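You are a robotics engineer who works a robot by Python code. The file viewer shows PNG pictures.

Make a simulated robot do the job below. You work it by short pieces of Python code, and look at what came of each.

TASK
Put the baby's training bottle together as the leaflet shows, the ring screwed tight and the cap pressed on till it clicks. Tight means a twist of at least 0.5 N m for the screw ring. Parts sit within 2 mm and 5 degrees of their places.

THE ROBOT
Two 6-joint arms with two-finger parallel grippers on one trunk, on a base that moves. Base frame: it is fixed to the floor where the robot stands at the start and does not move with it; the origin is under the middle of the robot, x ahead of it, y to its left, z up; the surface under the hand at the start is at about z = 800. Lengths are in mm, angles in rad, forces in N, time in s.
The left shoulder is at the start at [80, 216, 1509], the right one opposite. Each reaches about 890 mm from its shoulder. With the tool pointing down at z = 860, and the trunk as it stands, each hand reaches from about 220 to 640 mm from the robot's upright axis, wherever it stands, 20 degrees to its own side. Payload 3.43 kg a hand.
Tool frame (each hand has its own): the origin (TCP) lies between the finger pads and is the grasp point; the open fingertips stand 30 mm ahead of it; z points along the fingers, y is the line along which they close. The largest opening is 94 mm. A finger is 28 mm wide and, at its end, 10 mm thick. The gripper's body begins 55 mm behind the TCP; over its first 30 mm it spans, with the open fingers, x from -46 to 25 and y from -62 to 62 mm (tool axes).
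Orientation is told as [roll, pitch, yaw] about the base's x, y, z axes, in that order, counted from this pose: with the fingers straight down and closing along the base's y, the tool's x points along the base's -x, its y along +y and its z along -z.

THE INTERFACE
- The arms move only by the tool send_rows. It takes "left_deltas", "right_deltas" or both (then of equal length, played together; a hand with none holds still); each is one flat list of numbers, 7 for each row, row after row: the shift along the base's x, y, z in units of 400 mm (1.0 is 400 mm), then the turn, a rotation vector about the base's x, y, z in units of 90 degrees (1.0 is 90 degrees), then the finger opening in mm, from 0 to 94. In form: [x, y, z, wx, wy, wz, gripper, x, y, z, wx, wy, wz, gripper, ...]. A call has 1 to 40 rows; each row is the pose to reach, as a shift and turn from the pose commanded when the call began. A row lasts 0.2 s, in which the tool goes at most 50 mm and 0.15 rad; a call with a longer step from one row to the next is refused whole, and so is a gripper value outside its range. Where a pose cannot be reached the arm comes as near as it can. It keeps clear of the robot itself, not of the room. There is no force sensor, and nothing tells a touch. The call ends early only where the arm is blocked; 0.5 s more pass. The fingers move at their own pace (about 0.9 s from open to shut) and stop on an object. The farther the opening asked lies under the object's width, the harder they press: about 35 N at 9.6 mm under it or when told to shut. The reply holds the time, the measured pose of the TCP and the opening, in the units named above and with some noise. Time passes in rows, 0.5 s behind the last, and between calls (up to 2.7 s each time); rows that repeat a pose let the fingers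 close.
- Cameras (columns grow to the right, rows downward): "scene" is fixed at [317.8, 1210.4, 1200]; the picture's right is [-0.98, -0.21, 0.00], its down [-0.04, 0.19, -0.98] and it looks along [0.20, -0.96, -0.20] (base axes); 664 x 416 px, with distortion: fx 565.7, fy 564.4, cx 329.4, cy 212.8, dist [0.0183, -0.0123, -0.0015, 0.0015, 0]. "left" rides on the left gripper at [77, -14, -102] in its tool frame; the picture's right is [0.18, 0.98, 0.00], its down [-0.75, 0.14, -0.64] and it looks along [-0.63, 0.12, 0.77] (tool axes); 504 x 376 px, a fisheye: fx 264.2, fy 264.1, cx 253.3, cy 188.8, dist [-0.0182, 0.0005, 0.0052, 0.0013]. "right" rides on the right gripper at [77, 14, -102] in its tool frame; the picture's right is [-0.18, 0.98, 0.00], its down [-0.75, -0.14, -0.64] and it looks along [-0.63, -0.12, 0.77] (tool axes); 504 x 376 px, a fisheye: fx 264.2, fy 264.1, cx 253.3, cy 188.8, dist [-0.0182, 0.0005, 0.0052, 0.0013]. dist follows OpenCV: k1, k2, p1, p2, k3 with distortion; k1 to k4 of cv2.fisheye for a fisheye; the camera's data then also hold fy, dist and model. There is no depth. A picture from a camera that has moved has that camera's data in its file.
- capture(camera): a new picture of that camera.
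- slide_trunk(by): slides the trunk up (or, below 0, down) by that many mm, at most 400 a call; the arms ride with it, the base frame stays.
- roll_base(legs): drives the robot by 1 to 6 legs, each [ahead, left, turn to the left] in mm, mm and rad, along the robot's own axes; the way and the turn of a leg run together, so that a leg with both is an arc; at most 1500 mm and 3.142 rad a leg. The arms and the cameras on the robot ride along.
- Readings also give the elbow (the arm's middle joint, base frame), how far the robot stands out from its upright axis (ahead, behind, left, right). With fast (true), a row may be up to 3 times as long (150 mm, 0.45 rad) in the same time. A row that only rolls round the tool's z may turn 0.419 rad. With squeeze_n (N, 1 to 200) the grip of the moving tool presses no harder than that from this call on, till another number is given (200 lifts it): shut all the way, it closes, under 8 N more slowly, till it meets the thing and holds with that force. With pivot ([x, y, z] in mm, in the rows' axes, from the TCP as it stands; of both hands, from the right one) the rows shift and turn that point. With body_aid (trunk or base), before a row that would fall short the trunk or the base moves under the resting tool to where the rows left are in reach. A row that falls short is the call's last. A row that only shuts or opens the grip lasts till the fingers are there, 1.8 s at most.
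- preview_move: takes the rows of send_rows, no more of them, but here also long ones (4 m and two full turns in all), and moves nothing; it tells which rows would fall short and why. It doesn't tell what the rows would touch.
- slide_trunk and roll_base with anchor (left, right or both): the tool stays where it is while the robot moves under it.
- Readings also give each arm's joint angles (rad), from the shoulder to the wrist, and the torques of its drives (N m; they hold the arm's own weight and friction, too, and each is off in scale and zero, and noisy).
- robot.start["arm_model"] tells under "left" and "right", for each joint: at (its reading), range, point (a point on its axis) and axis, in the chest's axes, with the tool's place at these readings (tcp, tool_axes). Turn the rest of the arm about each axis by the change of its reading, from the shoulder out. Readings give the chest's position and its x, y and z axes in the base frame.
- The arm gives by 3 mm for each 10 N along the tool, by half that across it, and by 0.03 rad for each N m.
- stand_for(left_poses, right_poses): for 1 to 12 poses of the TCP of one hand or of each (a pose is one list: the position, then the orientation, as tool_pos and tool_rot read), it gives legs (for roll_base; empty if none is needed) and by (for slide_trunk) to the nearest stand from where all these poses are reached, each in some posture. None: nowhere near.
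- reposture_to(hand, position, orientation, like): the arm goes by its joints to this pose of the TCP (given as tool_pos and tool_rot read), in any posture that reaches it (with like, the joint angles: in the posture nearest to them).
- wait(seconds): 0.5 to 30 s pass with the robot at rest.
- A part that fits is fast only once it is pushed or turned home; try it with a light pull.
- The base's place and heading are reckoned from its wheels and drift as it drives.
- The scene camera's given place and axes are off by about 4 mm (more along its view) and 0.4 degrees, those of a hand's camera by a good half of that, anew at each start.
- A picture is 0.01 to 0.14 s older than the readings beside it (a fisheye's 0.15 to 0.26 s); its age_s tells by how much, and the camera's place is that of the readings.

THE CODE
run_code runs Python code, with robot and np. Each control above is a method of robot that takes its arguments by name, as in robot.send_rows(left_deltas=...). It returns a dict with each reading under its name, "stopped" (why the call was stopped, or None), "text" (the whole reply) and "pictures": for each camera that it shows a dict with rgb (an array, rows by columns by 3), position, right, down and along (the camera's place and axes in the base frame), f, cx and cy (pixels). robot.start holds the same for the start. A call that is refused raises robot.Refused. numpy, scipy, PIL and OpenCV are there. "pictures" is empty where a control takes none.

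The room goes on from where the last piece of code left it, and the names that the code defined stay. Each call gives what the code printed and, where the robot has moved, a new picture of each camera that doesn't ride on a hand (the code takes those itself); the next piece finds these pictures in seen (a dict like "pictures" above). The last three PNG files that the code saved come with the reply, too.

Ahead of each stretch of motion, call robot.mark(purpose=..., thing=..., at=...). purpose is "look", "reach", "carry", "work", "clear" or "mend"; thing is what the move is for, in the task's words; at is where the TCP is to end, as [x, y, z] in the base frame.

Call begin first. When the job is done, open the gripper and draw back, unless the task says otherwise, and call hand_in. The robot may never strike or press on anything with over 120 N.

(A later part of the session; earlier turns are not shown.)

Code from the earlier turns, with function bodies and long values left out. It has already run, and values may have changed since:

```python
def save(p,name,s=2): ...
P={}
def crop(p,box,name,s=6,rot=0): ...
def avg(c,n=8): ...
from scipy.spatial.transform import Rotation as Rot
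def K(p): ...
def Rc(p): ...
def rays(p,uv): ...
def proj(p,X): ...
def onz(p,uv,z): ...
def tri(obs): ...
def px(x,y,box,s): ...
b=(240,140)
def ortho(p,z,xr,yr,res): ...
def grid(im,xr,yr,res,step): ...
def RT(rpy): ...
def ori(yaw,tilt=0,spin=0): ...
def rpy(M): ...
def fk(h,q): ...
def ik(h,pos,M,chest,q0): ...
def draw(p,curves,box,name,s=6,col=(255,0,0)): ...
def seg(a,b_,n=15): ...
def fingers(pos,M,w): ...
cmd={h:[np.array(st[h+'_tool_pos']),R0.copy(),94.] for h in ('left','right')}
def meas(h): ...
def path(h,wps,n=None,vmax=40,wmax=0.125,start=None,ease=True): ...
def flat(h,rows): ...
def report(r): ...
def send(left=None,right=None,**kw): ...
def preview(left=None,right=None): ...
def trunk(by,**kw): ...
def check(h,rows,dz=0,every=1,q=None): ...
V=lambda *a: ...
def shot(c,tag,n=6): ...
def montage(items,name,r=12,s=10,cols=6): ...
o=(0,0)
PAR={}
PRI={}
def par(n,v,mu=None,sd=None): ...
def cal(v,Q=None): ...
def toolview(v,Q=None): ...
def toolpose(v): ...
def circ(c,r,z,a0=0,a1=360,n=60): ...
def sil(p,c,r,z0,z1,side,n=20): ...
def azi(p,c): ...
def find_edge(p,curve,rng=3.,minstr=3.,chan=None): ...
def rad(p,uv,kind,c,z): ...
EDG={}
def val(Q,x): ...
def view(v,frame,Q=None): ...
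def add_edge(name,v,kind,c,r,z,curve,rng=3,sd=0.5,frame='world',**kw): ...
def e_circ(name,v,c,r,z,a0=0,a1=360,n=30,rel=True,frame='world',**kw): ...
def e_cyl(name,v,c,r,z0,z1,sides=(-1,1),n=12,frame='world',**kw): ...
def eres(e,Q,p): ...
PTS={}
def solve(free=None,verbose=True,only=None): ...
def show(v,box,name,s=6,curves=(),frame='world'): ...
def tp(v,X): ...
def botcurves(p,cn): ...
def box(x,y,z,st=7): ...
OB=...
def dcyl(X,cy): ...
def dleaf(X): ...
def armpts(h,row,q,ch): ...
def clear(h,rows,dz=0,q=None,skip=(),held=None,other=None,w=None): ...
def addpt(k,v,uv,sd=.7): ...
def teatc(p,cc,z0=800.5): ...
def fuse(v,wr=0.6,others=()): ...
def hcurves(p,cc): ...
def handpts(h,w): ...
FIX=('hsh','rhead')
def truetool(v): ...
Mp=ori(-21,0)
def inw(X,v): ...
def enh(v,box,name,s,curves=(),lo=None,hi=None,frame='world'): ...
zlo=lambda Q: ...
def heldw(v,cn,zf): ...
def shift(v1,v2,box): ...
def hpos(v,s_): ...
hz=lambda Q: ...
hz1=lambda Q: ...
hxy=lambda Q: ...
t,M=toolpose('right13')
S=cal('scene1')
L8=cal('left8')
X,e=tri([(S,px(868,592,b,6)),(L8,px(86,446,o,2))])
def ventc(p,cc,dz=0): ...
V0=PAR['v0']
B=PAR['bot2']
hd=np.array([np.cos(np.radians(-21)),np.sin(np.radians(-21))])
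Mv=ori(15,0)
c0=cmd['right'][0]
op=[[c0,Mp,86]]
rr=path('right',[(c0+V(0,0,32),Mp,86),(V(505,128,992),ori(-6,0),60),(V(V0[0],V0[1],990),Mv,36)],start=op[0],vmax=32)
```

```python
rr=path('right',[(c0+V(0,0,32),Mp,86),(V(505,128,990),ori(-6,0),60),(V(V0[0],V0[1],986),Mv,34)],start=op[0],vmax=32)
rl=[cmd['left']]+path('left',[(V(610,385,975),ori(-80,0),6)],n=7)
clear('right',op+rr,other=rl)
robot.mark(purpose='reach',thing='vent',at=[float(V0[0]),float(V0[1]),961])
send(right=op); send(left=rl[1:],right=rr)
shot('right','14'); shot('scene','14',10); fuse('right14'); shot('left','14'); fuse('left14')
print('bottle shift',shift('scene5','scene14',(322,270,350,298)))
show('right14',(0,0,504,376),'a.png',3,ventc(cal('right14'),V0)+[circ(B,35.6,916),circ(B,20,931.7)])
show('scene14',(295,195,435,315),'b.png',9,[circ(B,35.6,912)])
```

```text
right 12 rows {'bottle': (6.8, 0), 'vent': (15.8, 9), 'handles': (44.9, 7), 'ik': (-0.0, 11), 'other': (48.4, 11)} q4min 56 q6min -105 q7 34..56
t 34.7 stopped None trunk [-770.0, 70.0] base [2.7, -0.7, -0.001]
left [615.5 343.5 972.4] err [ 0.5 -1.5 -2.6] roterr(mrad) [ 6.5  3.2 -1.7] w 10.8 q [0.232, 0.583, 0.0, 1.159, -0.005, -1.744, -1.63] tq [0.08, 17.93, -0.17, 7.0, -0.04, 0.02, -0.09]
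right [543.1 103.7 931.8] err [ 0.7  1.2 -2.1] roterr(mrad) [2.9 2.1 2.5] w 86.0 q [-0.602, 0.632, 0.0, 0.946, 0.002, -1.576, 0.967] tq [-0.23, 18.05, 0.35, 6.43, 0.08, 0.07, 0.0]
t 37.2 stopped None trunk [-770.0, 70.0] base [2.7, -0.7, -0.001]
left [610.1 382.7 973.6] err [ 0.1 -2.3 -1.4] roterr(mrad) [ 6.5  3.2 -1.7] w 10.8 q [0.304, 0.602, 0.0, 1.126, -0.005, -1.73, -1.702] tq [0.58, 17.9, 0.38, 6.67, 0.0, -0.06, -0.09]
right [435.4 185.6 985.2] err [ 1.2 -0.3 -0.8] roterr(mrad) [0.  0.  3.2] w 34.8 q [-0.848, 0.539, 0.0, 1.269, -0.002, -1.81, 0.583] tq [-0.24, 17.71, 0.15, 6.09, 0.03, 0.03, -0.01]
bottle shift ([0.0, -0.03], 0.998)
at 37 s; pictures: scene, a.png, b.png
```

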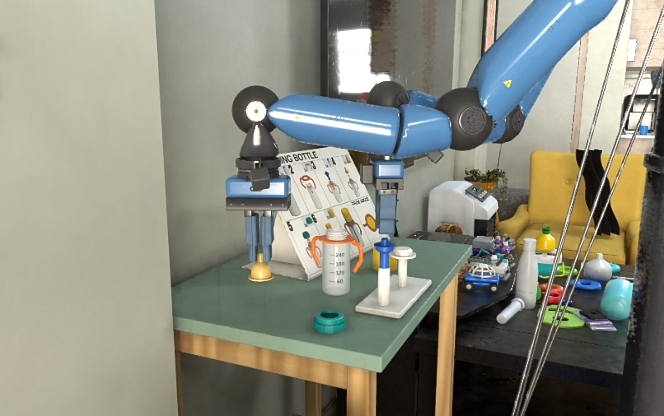

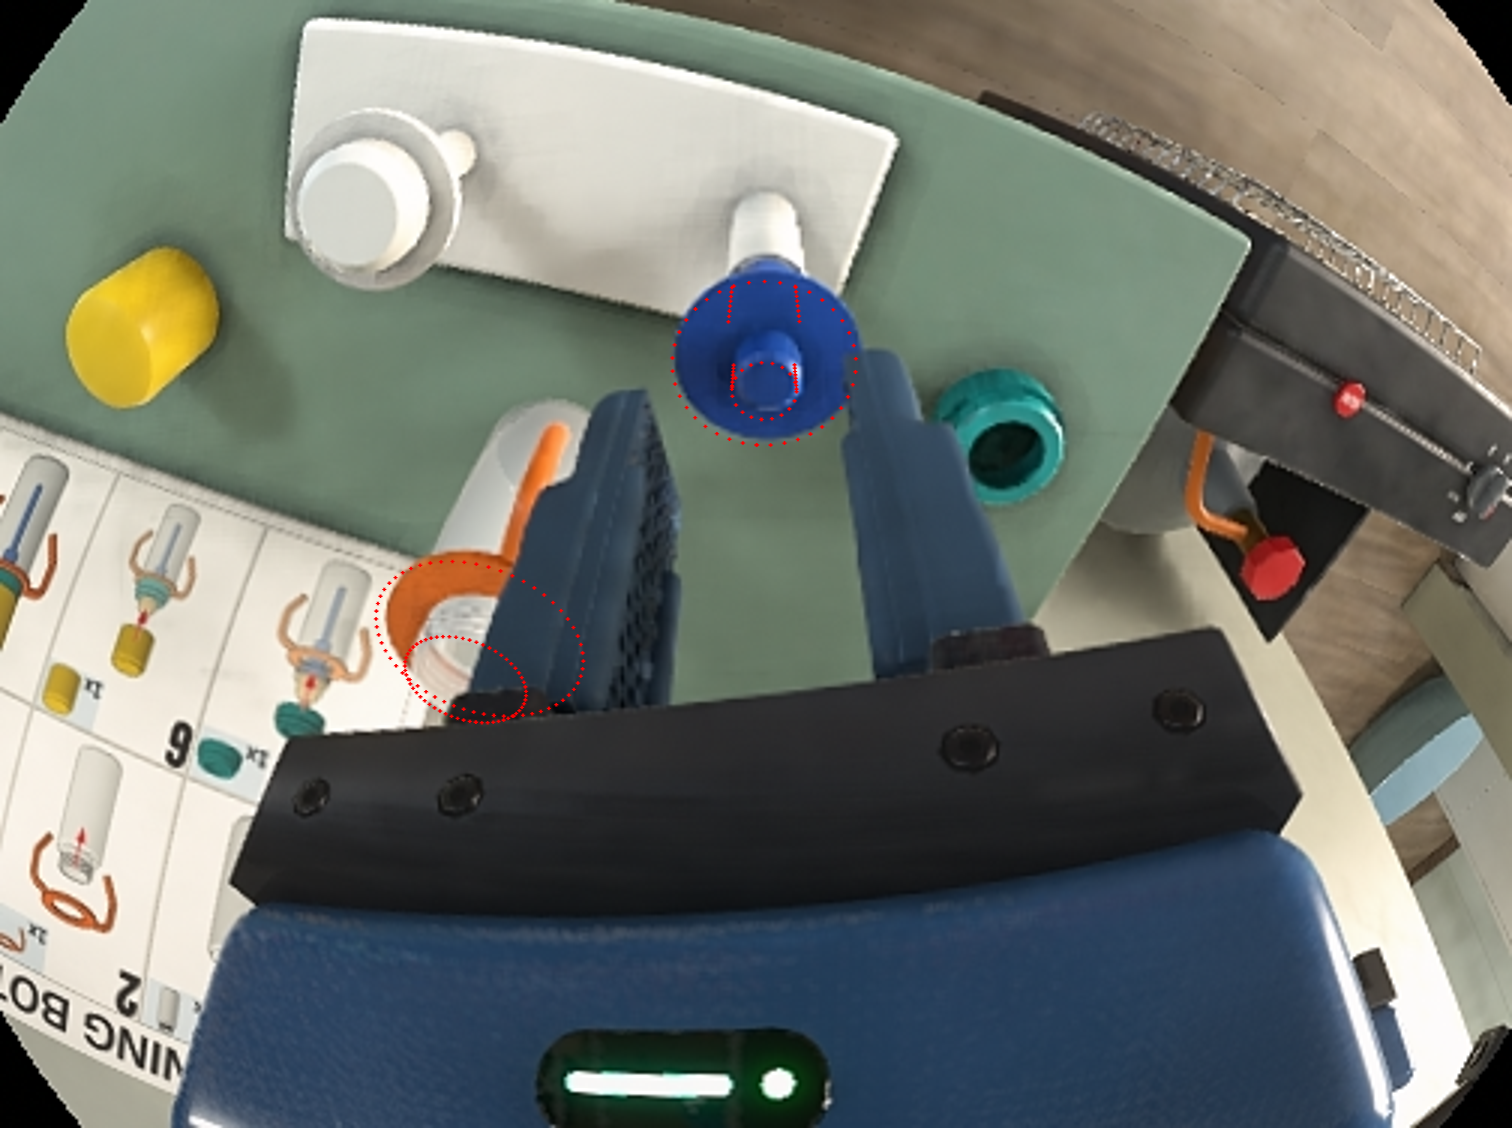

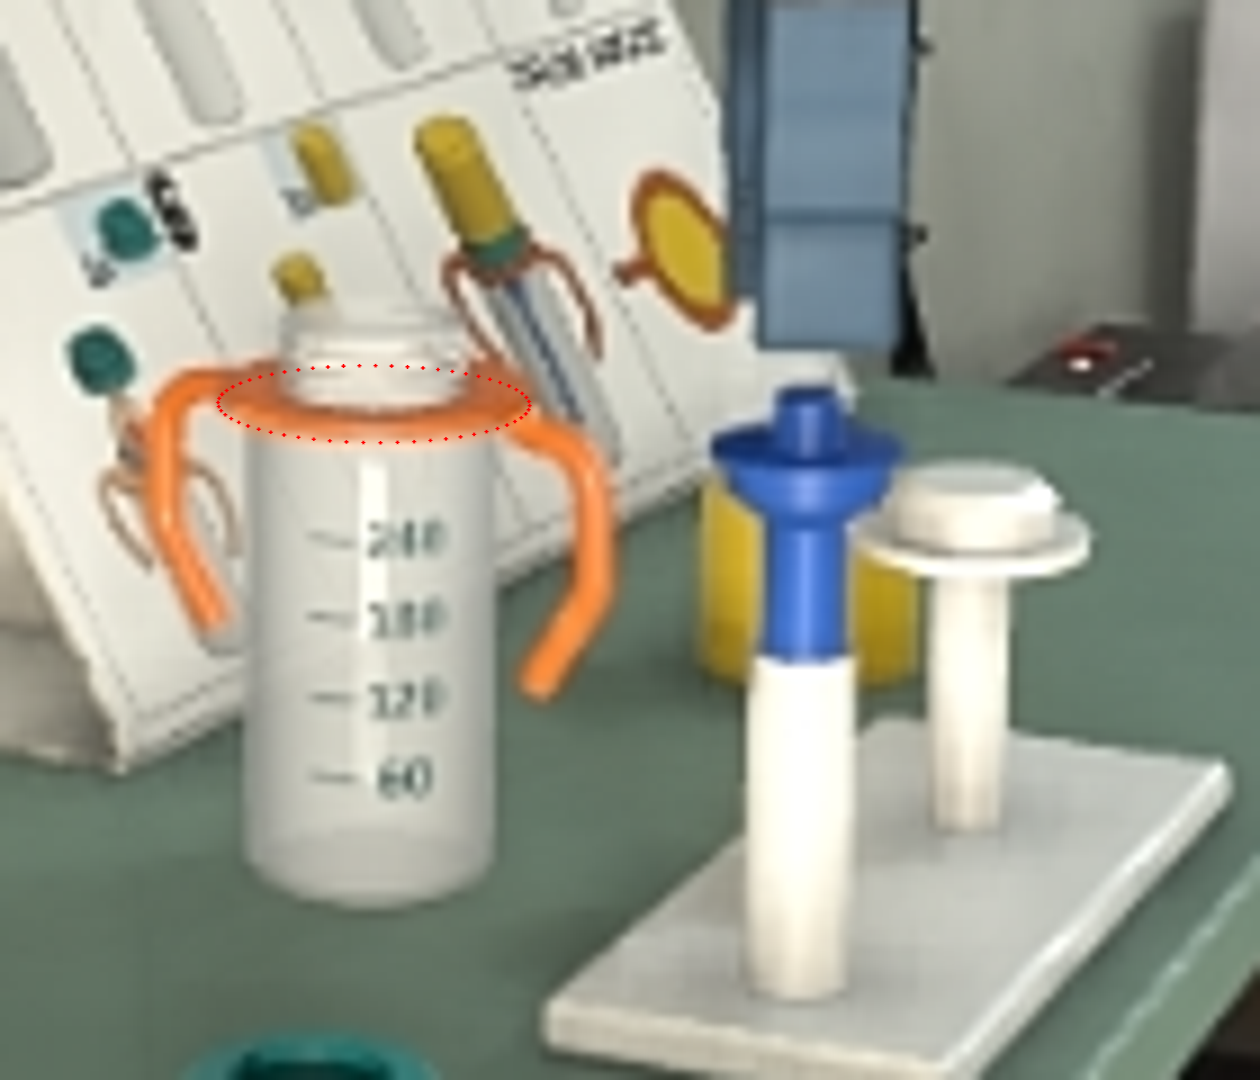

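```python
for v in P:
    if 'v_'+v in PAR: PRI['v_'+v]=(np.zeros(6),V(1.2,1.2,1.2,.7,.7,.7))
def toolpt(v,X):
    def f(Q):
        pw=cal(v,Q); pt=toolview(v,Q); M=Rc(pw)@Rc(pt).T; return pw['position']-M@pt['position']+M@V(*X)
    return f
for k,v,X in (('sf1','left0',(0,57,29.5)),('sf2','left0',(13.5,-47,29.5)),('sf3','right0',(0,57,29.5)),('sf4','left1',(13.5,54,29.5)),('sf5','left1',(13.5,-52,29.5)),('sf6','left5',(13.5,23,29.5)),('sf7','left5',(13.5,-23,29.5)),('sf8','right5',(0,57,29.5))):
    o_=PTS[k]; PTS[k]=(o_[0],o_[1],toolpt(v,X),o_[3],o_[4])
PTS['sf14']=('scene14','world',toolpt('right14',(0,27.4,29.5)),px(828,349,(295,195),9),.4)
sh=V(-1.6,0.3)
a=azi(cal('right14'),V0)
add_edge('vf14','right14','circ','v0','rvf','zvf',circ(V0+sh,20,929.1,a+95,a+230,24),rng=2.5,chan=(-1,0,1))
add_edge('vf14b','right14','circ','v0','rvf','zvf',circ(V0+sh,20,929.1,a+30,a+95,10),rng=2.5,chan=(-1,0,1))
add_edge('vf14c','right14','circ','v0','rvf','zvf',circ(V0+sh,20,929.1,a-70,a-30,8),rng=2.5,chan=(-1,0,1))
e_cyl('b2r14','right14','bot2','rb',815,880,rng=4,sides=(1,))
par('h1',B); par('zh1b',[915.8],sd=[1.])
a=azi(cal('right14'),B); add_edge('h1r14','right14','circ','h1','rh','zh1b',circ(B+V(-2.2,1.5),35.6,916,a+45,a+125,12),rng=3,chan=(1,0,-1))
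addpt('ring','right14',px(1004,452,o,3))
e_cyl('cap14','right14','cap0','rc',806,840,rng=4,n=8); e_circ('cap14b','right14','cap0','rc','zt',-70,70,12,rng=4)
PRI['h1']=(B.copy(),V(.8,.8))
show('right14',(0,60,380,260),'a.png',4)
solve(free=[n for n in PAR if n not in FIX])
for v in P:
    if 'v_'+v in PAR: print(v,PAR['v_'+v],end='; ')
t,M=truetool('right14'); print('\ntool',t,'vent in tool',M.T@(np.r_[PAR['v0'],PAR['zvf']]-t))
```

```text
pt tipright0 [ 1.5 -0.3]
  pt ringscene1 [-0.3  1.3]
  pt sf10 [-1.2 -0.2]
  pt sf14 [-0.8 -0.4]
  edge b0neck1 4 med -0.12 sd 0.65
  edge b1right4-1 6 med 0.32 sd 0.76
  edge tf_l4 20 med 0.15 sd 0.84
  edge tn_s11 4 med -0.41 sd 0.11
  edge b1botr4 12 med -0.73 sd 0.15
  edge hp_l41 10 med -0.01 sd 0.79
  edge b2r5-1 5 med 0.15 sd 0.65
  edge b2botl5 12 med 0.63 sd 1.20
  edge b2botr5 12 med 0.33 sd 1.01
  edge b2topl5 11 med 0.22 sd 0.75
  edge h_r9near1 8 med 0.13 sd 0.69
  edge hT_n2 8 med -0.12 sd 0.60
  edge b2rimR 27 med -0.68 sd 0.43
  edge b2botr10 10 med 0.51 sd 1.41
  edge hs10_-11 5 med 0.55 sd 0.11
  edge hs10lo 4 med 0.96 sd 0.00
c_scene [-6.9 -4.9 -5.2 -0.6 -1.5  0.7] +- [1.9 1.8 1.  2.1 2.1 2.4]
c_left [-2.3  1.6  0.5 -0.7 -1.1 -3.9] +- [1.9 1.6 1.1 0.3 0.5 0.5]
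c_right [-2.7 -0.5 -0.4  1.1  0.5  2.9] +- [1.9 1.5 1.3 0.3 0.5 0.5]
p_BL [616.   51.4 802. ] +- [0.6 0.7 0.8]
p_BR [ 478.7 -350.1  802.1] +- [1.1 3.7 3.7]
p_TL [ 754.4    7.8 1065.9] +- [3.2 5.1 1.9]
p_TR [ 619.6 -395.7 1065.3] +- [3.  5.6 2. ]
p_foot [795.2  -9.6 803. ] +- [2.  2.6 1.6]
p_ring [516.8 289.8 820.5] +- [0.7 0.7 1.2]
fing [13.4 13.8 29.3 47.6] +- [0.5 0.8 0.8 0.3]
scr [ 24.1 -64.2  39.3  21.6] +- [0.8 0.7 0.5 0.3]
zt [800.8] +- [0.6]
bot0 [821.5 105. ] +- [0.8 0.8]
rb [28.8] +- [0.1]
rn [21.2] +- [0.2]
hb [931.5] +- [0.6]
rbb [27.4] +- [0.4]
cap0 [463.6 -83.7] +- [0.5 0.5]
rc [28.3] +- [0.2]
hc [842.8] +- [1.6]
bot1 [543.6 102.7] +- [0.4 0.6]
bot0b [821.3 104.7] +- [0.9 0.8]
teat0 [658.5 128.4] +- [0.4 0.5]
rtf [20.5] +- [0.2]
ztf [802.1] +- [1.2]
rnip [6.] +- [0.1]
ztip [841.3] +- [0.6]
hp [407.4  70.9] +- [0.7 1. ]
rhp [9.1] +- [0.2]
rh [35.7] +- [0.2]
zh0 [882.] +- [0.6]
zh1 [885.8] +- [0.6]
bot2 [543.  101.8] +- [0.4 0.4]
h0 [408.7  73.9] +- [0.5 0.5]
rhi [22.] +- [0.1]
p_rk1 [487.3 210.7 805.4] +- [1.5 1.3 2.1]
rrim [20.1] +- [0.2]
hT [-0.1 -0.4] +- [0.4 0.2]
hTz [18.] +- [0.6]
hth [3.5] +- [0.3]
hx [58.2] +- [0.3]
hr [4.1] +- [0.2]
wall [843.3] +- [0.8]
v0 [433.7 185.1] +- [0.4 0.5]
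rvf [20.6] +- [0.1]
zvf [928.5] +- [0.6]
rvs [6.6] +- [0.4]
zvs [940.7] +- [0.8]
rvp [10.6] +- [0.3]
rvt [8.7] +- [0.2]
h1 [542.5 102.3] +- [0.7 0.5]
zh1b [915.1] +- [0.8]
left0 [ 0.3 -0.  -0.2 -0.2 -0.3 -1.3]; right0 [-0.3  0.1 -0.1  0.3  0.2  0.3]; left1 [ 0.   0.  -0.1 -0.  -0.2 -0.1]; left2 [ 0.4 -0.1 -0.  -0.  -1.4  0.8]; right2 [-0.2  0.2 -0.3  0.2  0.3  1. ]; left3 [-0.   0.1  0.   0.2  0.1  0.2]; left4 [-0.1 -0.2  0.1  0.2 -0.  -0.7]; right4 [ 0.3  0.3 -0.7 -0.  -1.1 -0.2]; left5 [-0.1  0.6  1.2 -0.1 -1.1  0.2]; right5 [ 0.5  0.4 -0.4  0.1 -0.6 -0.4]; left6 [ 0. -0.  0. -0.  0. -0.]; right7 [-0.  0. -0. -0.  0. -0.]; left8 [-0.4 -0.6 -0.  -0.6  0.3 -0.3]; right8 [-0.3 -0.3 -0.3 -0.5  0.5 -0.5]; right9 [ 0.2  0.   0.  -0.  -0.3  0.5]; right10 [-0.5  0.5  0.4  0.6  1.2 -0.6]; right11 [ 0.1 -0.5 -0.3 -0.5 -0.   0. ]; right12 [ 0. -0.  0. -0.  0. -0.]; right13 [ 0.  0. -0.  0. -0.  0.]; right14 [ 0.3 -2.7  5.7 -1.4  1.  -0.6]; left14 [ 0.  0.  0.  0.  0. -0.]; 
tool [436.  183.1 986.9] vent in tool [ 1.7  2.5 58.4]
at 37 s; pictures: a.png
```

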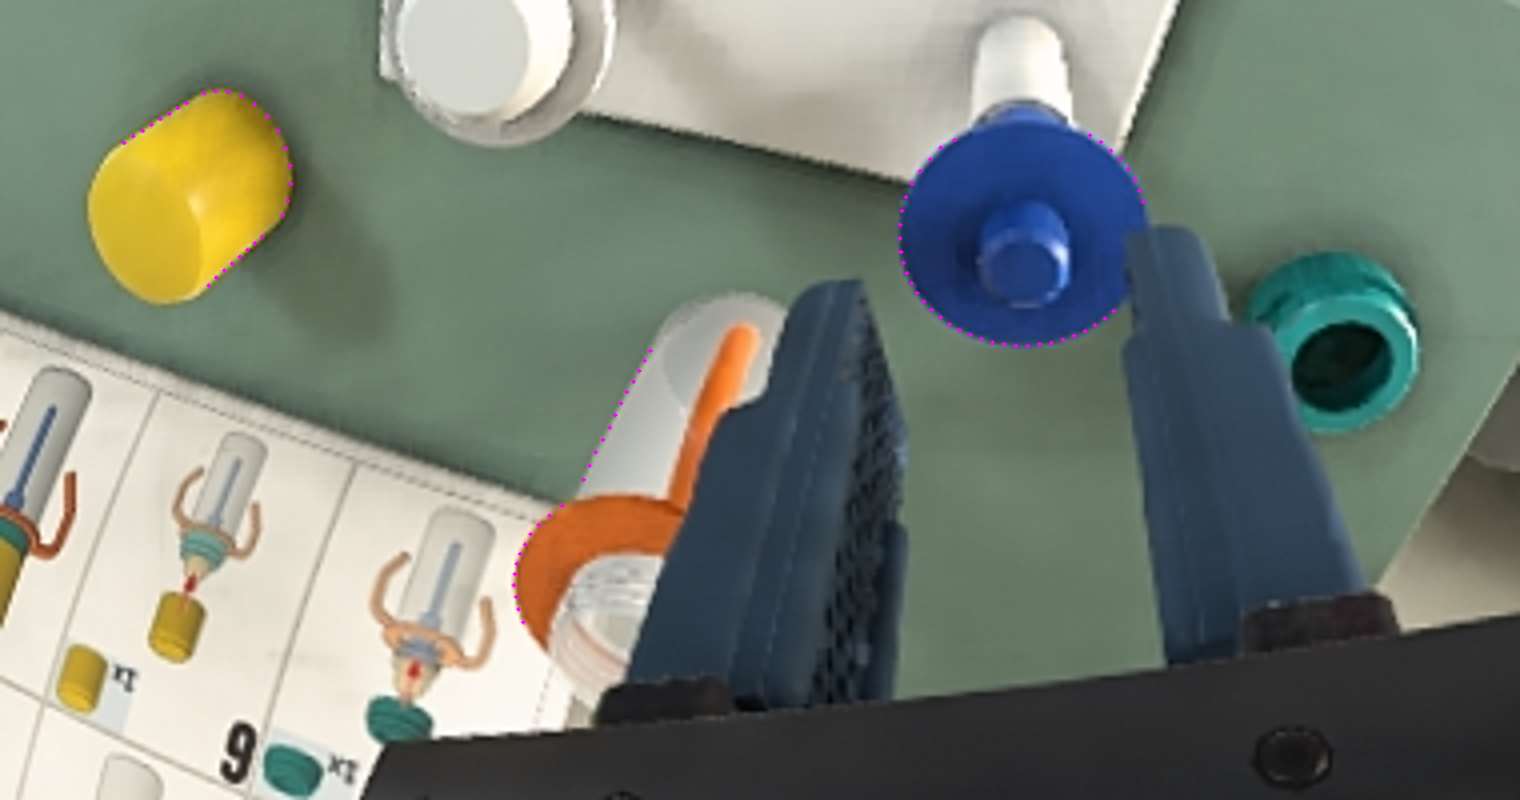

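```python
for i in range(3):
    r=robot.capture(camera='right'); p=r['pictures']['right']; print(p['age_s'],p['position'],p['along']*1000,r['text'])
shot('right','15'); shot('scene','15',10)
for bx in ((10,70,90,150),(215,75,280,150),(300,110,370,180)): print(shift('right14','right15',bx))
print(shift('scene14','scene15',(374,205,400,237)))
print(P['right14']['raw'][0],P['right14']['tools']['right'][0],toolpose('right15')[0])
```

```text
0.224 [ 357.6  177.2 1088.8] [ 640.8   49.5 -766. ] taken
0.224 [ 357.6  177.2 1088.8] [ 640.8   49.5 -766. ] taken
0.224 [ 357.6  177.2 1088.8] [ 640.8   49.5 -766. ] taken
([0.0, -0.0], 1.0)
([-0.0, 0.0], 1.0)
([0.0, -0.0], 1.0)
([-0.0, 0.0], 1.0)
[435.6 183.6 986.8] [435.4 185.6 985.2] [435.6 183.6 986.8]
at 37 s; pictures: none, as the robot has not moved
```

```python
for v in ('left1','left4','left5','right8','right10','right14','left8','left14'): PRI['v_'+v]=(np.zeros(6),V(3,3,3,1.3,1.3,1.3))
PRI['v_right14']=(np.zeros(6),V(5,5,5,1.5,1.5,1.5))
solve(free=[n for n in PAR if n not in FIX],verbose=False)
print({k:PAR[k].round(1).tolist() for k in ('c_scene','c_left','c_right','v_right10','v_right14','v0','zvf','zvs','bot2','hb','p_ring','cap0')})
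def soft(rows):
    # split the last step so that the hand has come to rest when the picture is taken
    a,b_=rows[-2],rows[-1]; Ra,Rb=Rot.from_matrix(a[1]),Rot.from_matrix(b_[1])
    mid=[a[0]+0.9*(b_[0]-a[0]),(Rot.from_rotvec(0.9*(Rb*Ra.inv()).as_rotvec())*Ra).as_matrix(),b_[2]]
    return rows[:-1]+[mid,b_]
V0=PAR['v0']; Gv=V(V0[0]-.4,V0[1]-.3,PAR['zvf'][0]+31.5+1.5)
rr=path('right',[(Gv,Mv,26)],vmax=10)
send(right=rr+[[Gv,Mv,26],[Gv,Mv,6]])
shot('right','16'); shot('scene','16',10); fuse('right16')
show('right16',(170,40,340,240),'a.png',6,ventc(cal('right16'),V0))
show('scene16',(360,205,420,315),'b.png',11,ventc(cal('scene16'),V0))
```

```text
{'c_scene': [-8.3, -4.0, -5.8, -1.9, -3.3, 1.9], 'c_left': [-0.6, 1.1, 0.1, -0.6, -1.1, -3.3], 'c_right': [-2.5, 1.9, -1.9, 0.9, 0.3, 3.4], 'v_right10': [-1.8, 1.1, 1.1, 0.6, 1.1, -1.3], 'v_right14': [0.4, -8.3, 12.0, -0.3, 1.9, -0.7], 'v0': [434.1, 185.7], 'zvf': [929.4], 'zvs': [941.1], 'bot2': [543.1, 102.0], 'hb': [931.3], 'p_ring': [516.7, 289.7, 821.3], 'cap0': [463.2, -83.8]}
t 38.8 stopped None trunk [-770.0, 70.0] base [2.7, -0.7, -0.001]
left [610.2 382.8 973.5] err [ 0.2 -2.2 -1.5] roterr(mrad) [ 6.5  3.2 -1.7] w 10.8 q [0.304, 0.602, 0.0, 1.126, -0.005, -1.73, -1.702] tq [0.56, 18.75, 0.53, 6.57, -0.15, 0.01, 0.0]
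right [433.9 185.6 961.8] err [ 0.2  0.2 -0.6] roterr(mrad) [-2.2  0.4  3.2] w 12.7 q [-0.848, 0.534, 0.0, 1.204, -0.002, -1.74, 0.583] tq [-0.42, 17.53, 0.35, 6.17, 0.02, 0.01, 0.0]
at 39 s; pictures: scene, a.png, b.png
```

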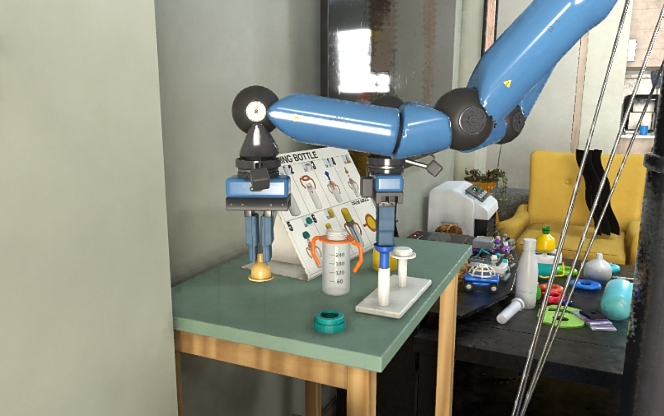

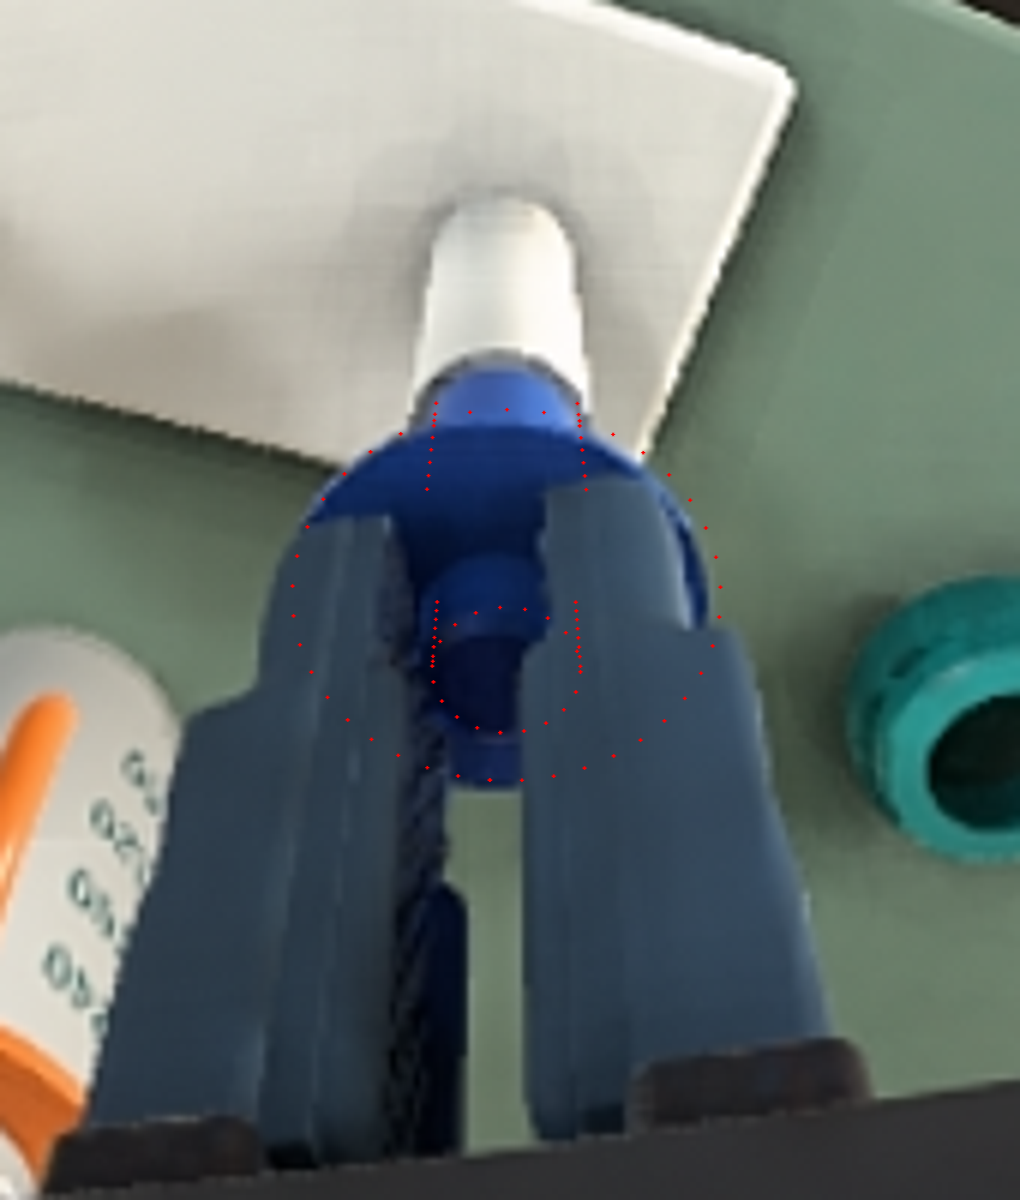

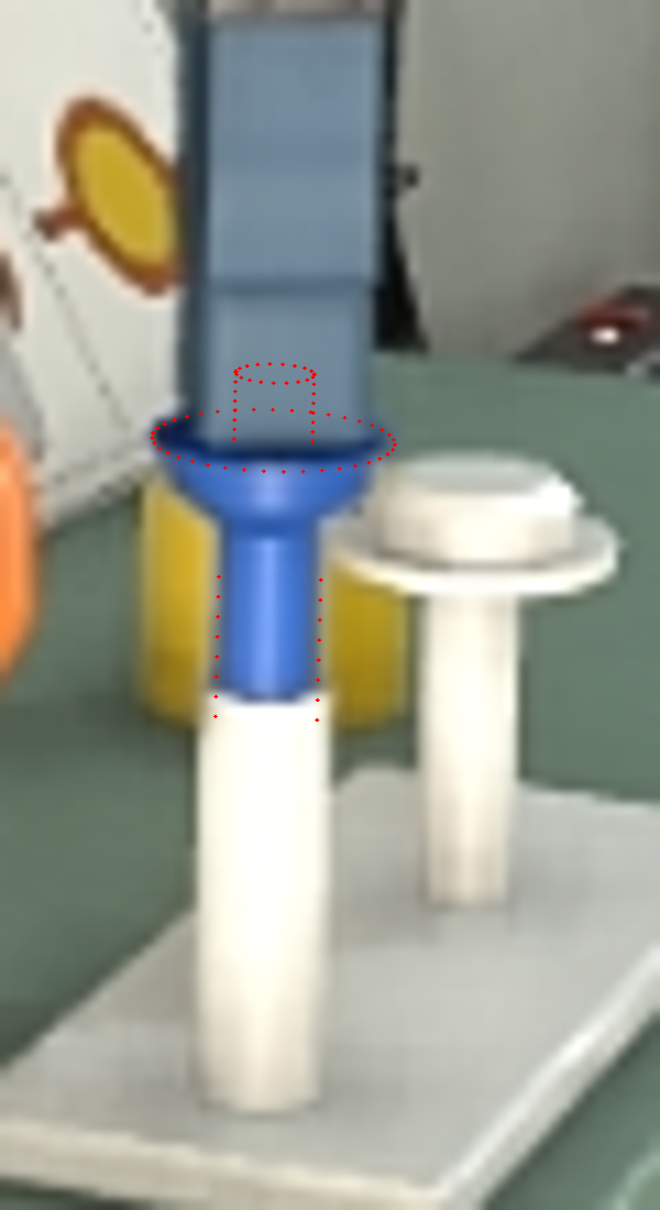

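```python
c0=cmd['right'][0]; B=PAR['bot2']
heldv=np.vstack([circ((0,0),21,33,n=12)]+[circ((0,0),6,z,n=8) for z in np.linspace(50,152,12)])
OB['vent']=[(*V0,12,800,886)]
rr=soft(path('right',[(c0+V(0,0,40),Mv,6),(c0+V(0,0,79),Mv,6),(V(466,165,1070),Mv,6),(V(512,126,1098),Mv,6),(V(B[0]-1,B[1]+1,1094),Mv,6),(V(B[0]-.3,B[1]-.5,1060),Mv,6),(V(B[0]-.3,B[1]-.5,1000),Mv,6)],vmax=22))
for r_ in rr: print(r_[0])
clear('right',rr[5:-7],held=heldv,w=13); clear('right',rr,w=13); preview(right=rr)
```

```text
[433.7 185.4 966. ]
[433.7 185.4 976.5]
[433.7 185.4 993.2]
[ 433.7  185.4 1011.1]
[ 433.7  185.4 1029.8]
[ 434.2  185.1 1044.8]
[ 444.3  179.  1056.2]
[ 459.8  169.2 1065.9]
[ 472.5  160.1 1075.1]
[ 484.4  150.  1085. ]
[ 496.4  139.3 1093.4]
[ 509.   128.5 1097.8]
[ 524.7  116.3 1097.4]
[ 540.   104.8 1095.3]
[ 542.5  102.3 1087.6]
[ 542.8  101.6 1066.6]
[ 542.8  101.5 1048.4]
[ 542.8  101.5 1030.8]
[ 542.8  101.5 1014.1]
[ 542.8  101.5 1003.5]
[ 542.8  101.5 1000.4]
[ 542.8  101.5 1000. ]
right 10 rows {'bottle': (3.6, 9), 'vent': (6.8, 0), 'handles': (28.9, 5), 'ik': (-21.7, 6), 'other': (37.5, 0)} q4min 76 q6min -115 q7 20..34
right 22 rows {'bottle': (38.0, 21), 'vent': (50.0, 0), 'handles': (57.7, 21), 'ik': (-21.7, 11), 'other': (37.5, 5)} q4min 68 q6min -115 q7 19..34
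22 rows: right hand would fall short: row 9, 10, 11, 12, 13, 14, 15 (row 9: joint 5 at its end (1 is at the shoulder); short by 10.0 mm and 0.0 rad; another posture of the arm reaches the last pose; with body_aid the robot looks for a place from which the rows are in reach)
at 39 s; pictures: scene
```

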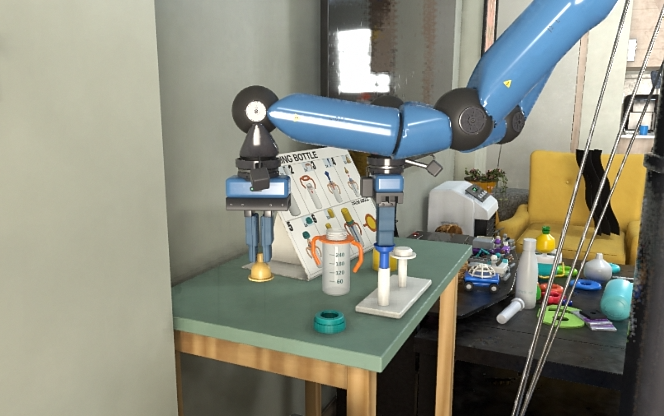

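```python
robot.mark(purpose='carry',thing='vent',at=[float(B[0]),float(B[1]),966])
send(right=soft(path('right',[(c0+V(0,0,82),Mv,6)],vmax=18)))
shot('right','17'); shot('scene','17',10); fuse('right17')
t,M=toolpose('right17'); print(t)
show('right17',(170,0,340,220),'a.png',6,ventc(cal('right17'),V0,82))
show('scene17',(350,180,420,290),'b.png',11,[seg([*V0,880],[*V0,920],5)]+ventc(cal('scene17'),V0,82))
```

```text
t 40.7 stopped None trunk [-770.0, 70.0] base [2.7, -0.7, -0.001]
left [610.1 382.8 973.5] err [ 0.1 -2.2 -1.5] roterr(mrad) [ 6.5  3.2 -1.7] w 10.8 q [0.304, 0.602, 0.0, 1.126, -0.005, -1.73, -1.702] tq [0.13, 17.86, 0.01, 6.84, -0.13, 0.08, -0.07]
right [ 435.3  185.6 1044.2] err [ 1.6  0.2 -0.2] roterr(mrad) [-2.2  0.4  3.2] w 12.6 q [-0.846, 0.578, 0.0, 1.389, -0.002, -1.969, 0.581] tq [-0.42, 18.14, 0.43, 6.09, 0.02, -0.03, 0.05]
[ 435.7  185.4 1044.4]
at 41 s; pictures: scene, a.png, b.png
```

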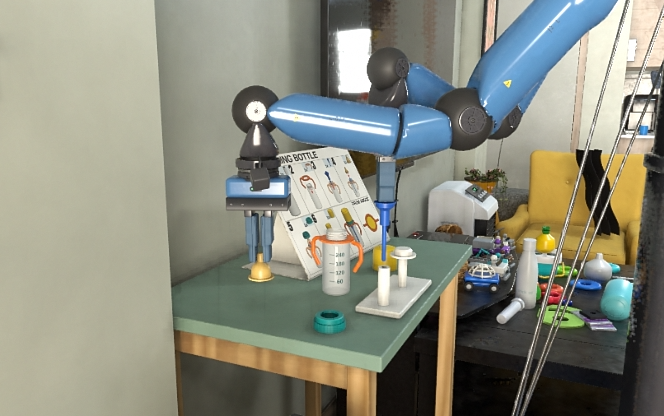

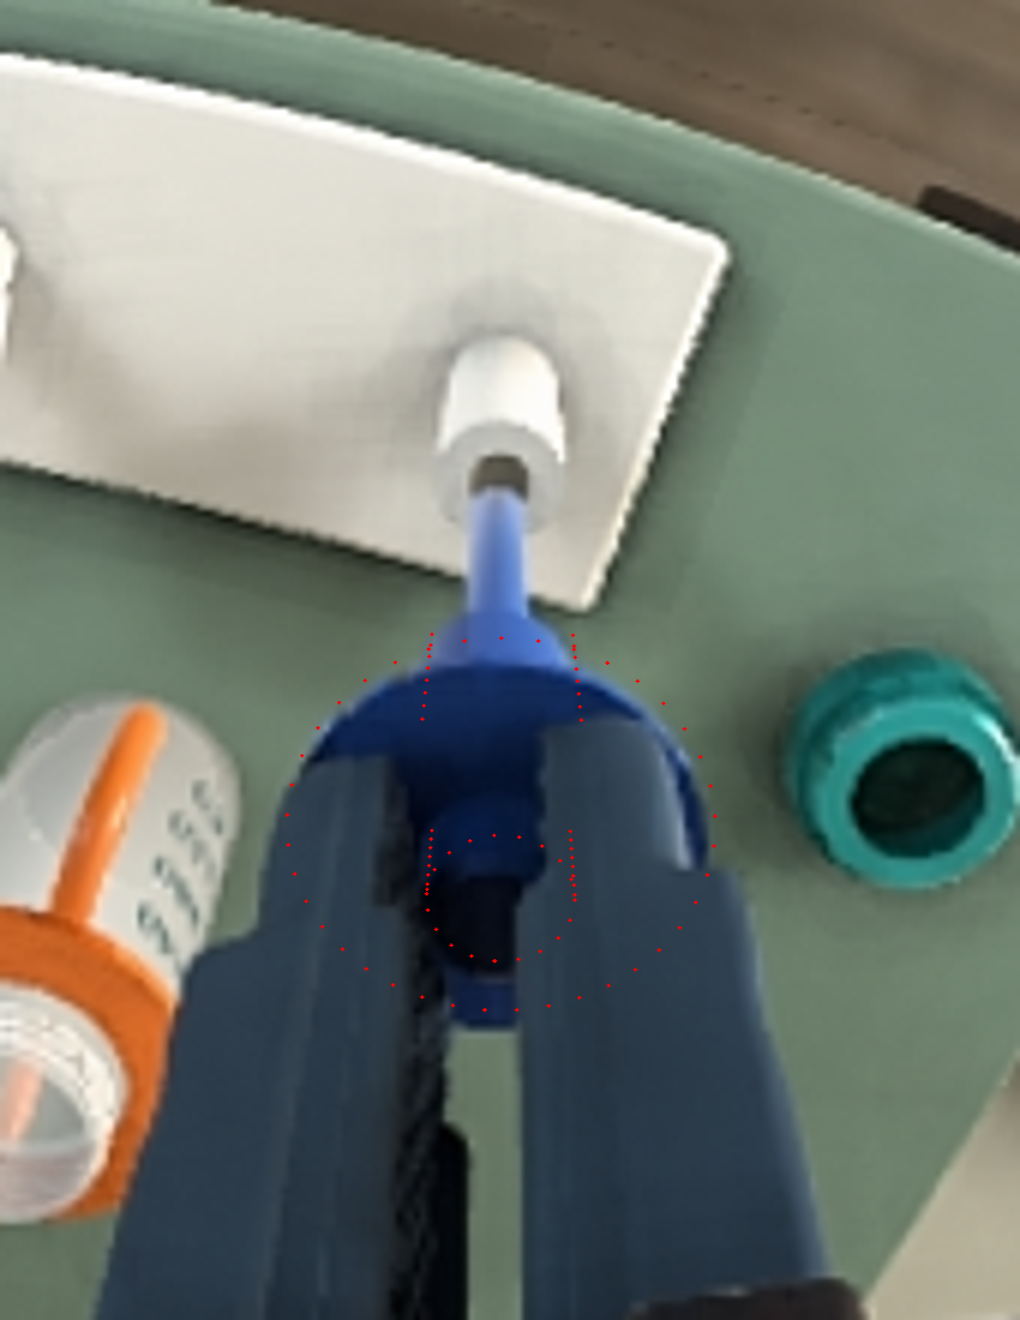

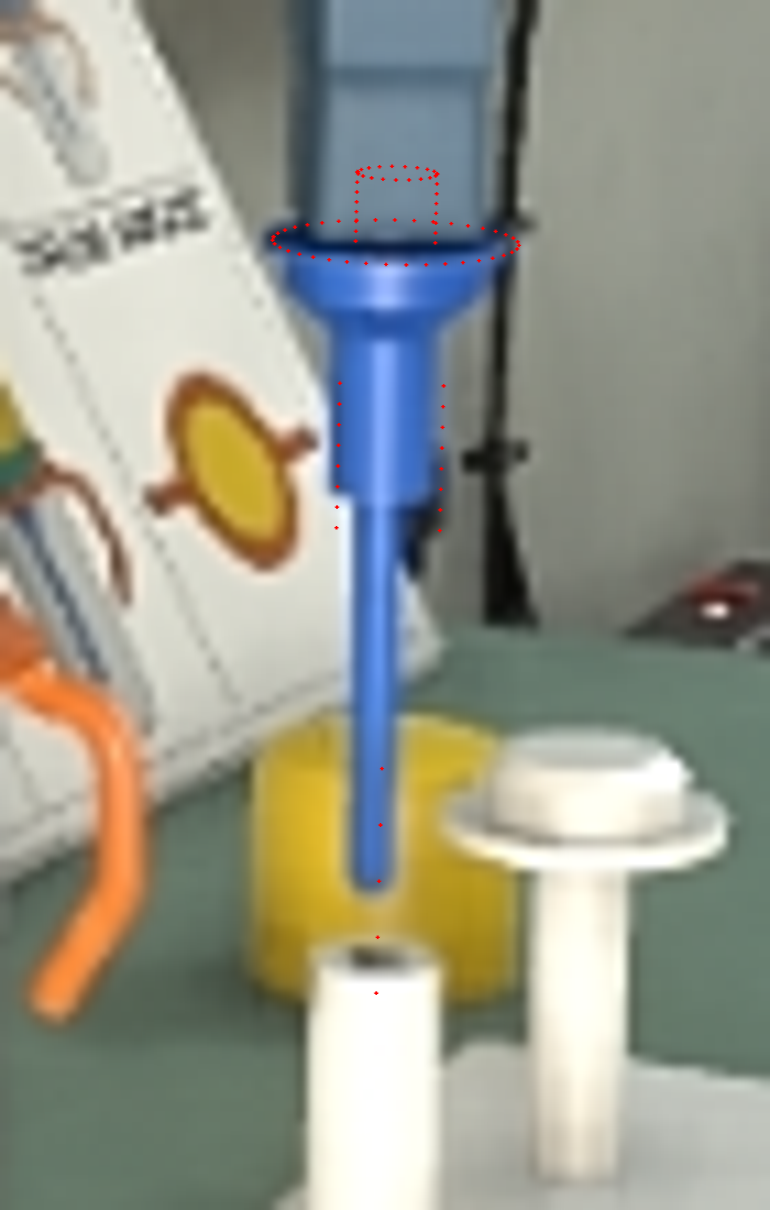

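```python
def lean(M,az,deg): return Rot.from_rotvec(-np.radians(deg)*V(-np.sin(np.radians(az)),np.cos(np.radians(az)),0)).as_matrix()@M
def byend(e,M): return (V(*e)-145.5*M[:,2],M,6)
heldv=np.vstack([circ((0,0),21,33,n=12),circ((0,0),9,75,n=8)]+[circ((0,0),4.5,z,n=8) for z in np.linspace(80,146,8)])
bx,by=B[0]-.8,B[1]-.3
rr=soft(path('right',[byend((470,162,925),lean(Mv,42,3.5)),byend((512,128,943),lean(Mv,38,6)),byend((bx-1,by+1,941),lean(Mv,35,5)),byend((bx,by,912),lean(Mv,35,1.5)),byend((bx,by,880),Mv),byend((bx,by,845),Mv)],vmax=22))
for r_ in rr: print(r_[0],r_[0]+145.5*r_[1][:,2])
clear('right',rr[:7],held=heldv,w=13); clear('right',rr,w=13); preview(right=rr)
```

```text
[ 435.7  183.4 1046.6] [436.2 183.8 901.1]
[ 441.9  177.4 1052.9] [443.8 179.1 907.4]
[ 452.   167.4 1062. ] [456.2 171.2 916.6]
[ 463.1  156.4 1070. ] [469.6 162.3 924.8]
[ 474.4  144.5 1077.6] [483.1 152.1 932.5]
[ 486.1  132.  1084.3] [496.7 140.8 939.5]
[ 498.6  119.9 1087.7] [510.5 129.2 943. ]
[ 514.   106.5 1087.4] [526.4 115.7 942.7]
[ 528.7   96.1 1086.3] [539.8 103.9 941.5]
[ 535.4   96.7 1077.7] [542.9 101.9 932.5]
[ 539.2   99.5 1057.7] [542.4 101.7 912.3]
[ 541.5  101.1 1040.2] [542.2 101.6 894.7]
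[ 542.3  101.7 1022.2] [542.3 101.7 876.7]
[ 542.3  101.7 1005. ] [542.3 101.7 859.5]
[542.3 101.7 994.1] [542.3 101.7 848.6]
[542.3 101.7 990.9] [542.3 101.7 845.4]
[542.3 101.7 990.5] [542.3 101.7 845. ]
right 7 rows {'bottle': (19.2, 6), 'vent': (14.6, 0), 'handles': (27.5, 6), 'ik': (-7.2, 5), 'other': (39.3, 0)} q4min 81 q6min -115 q7 24..33
right 17 rows {'bottle': (28.5, 16), 'handles': (48.6, 16), 'ik': (-7.2, 5), 'other': (39.3, 0)} q4min 66 q6min -115 q7 19..33
17 rows: every row is in reach
at 41 s; pictures: scene
```

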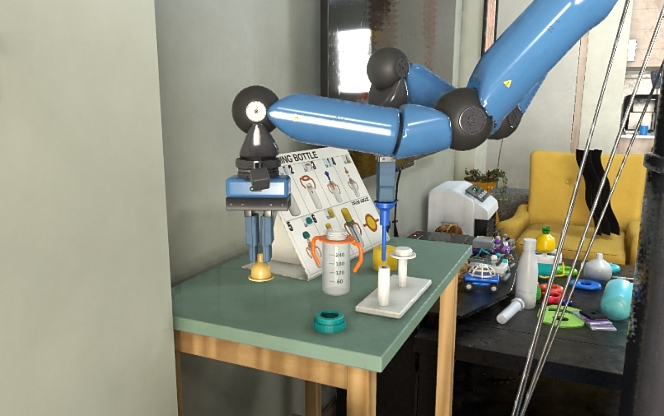

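```python
rr=soft(path('right',[byend((472,161,922),lean(Mv,42,5)),byend((514,126,945),lean(Mv,38,9)),byend((bx-1,by+1,942),lean(Mv,35,6.5)),byend((bx,by,912),lean(Mv,35,2)),byend((bx,by,880),Mv),byend((bx,by,839),Mv)],vmax=22))
clear('right',rr,w=13); preview(right=rr)
send(right=rr)
shot('right','18'); shot('scene','18',10); fuse('right18')
print('bottle shift',shift('scene5','scene18',(320,284,352,298)))
t,M=toolpose('right18'); print(t)
show('right18',(170,20,340,220),'a.png',6,[circ(B,35.6,915.5),circ(B,20,931.5)])
show('scene18',(300,195,375,300),'b.png',11,[circ(B,20,931.5)])
```

```text
right 17 rows {'bottle': (22.5, 16), 'handles': (43.0, 16), 'ik': (-1.6, 6), 'other': (39.8, 0)} q4min 66 q6min -115 q7 19..33
17 rows: every row is in reach
t 44.4 stopped None trunk [-770.0, 70.0] base [2.7, -0.7, -0.001]
left [610.1 382.8 973.5] err [ 0.1 -2.2 -1.5] roterr(mrad) [ 6.5  3.2 -1.7] w 10.8 q [0.304, 0.602, 0.0, 1.126, -0.005, -1.73, -1.702] tq [0.12, 18.28, 0.57, 7.21, -0.1, 0.04, -0.04]
right [543.7 103.6 983. ] err [ 1.4  1.9 -1.5] roterr(mrad) [-0.3  5.1  4.2] w 12.6 q [-0.6, 0.63, 0.0, 1.107, 0.002, -1.74, 0.335] tq [-0.36, 18.59, 0.15, 6.46, 0.05, -0.03, 0.05]
bottle shift ([0.04, -0.04], 0.994)
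[544.  102.8 983.3]
at 44 s; pictures: scene, a.png, b.png
```

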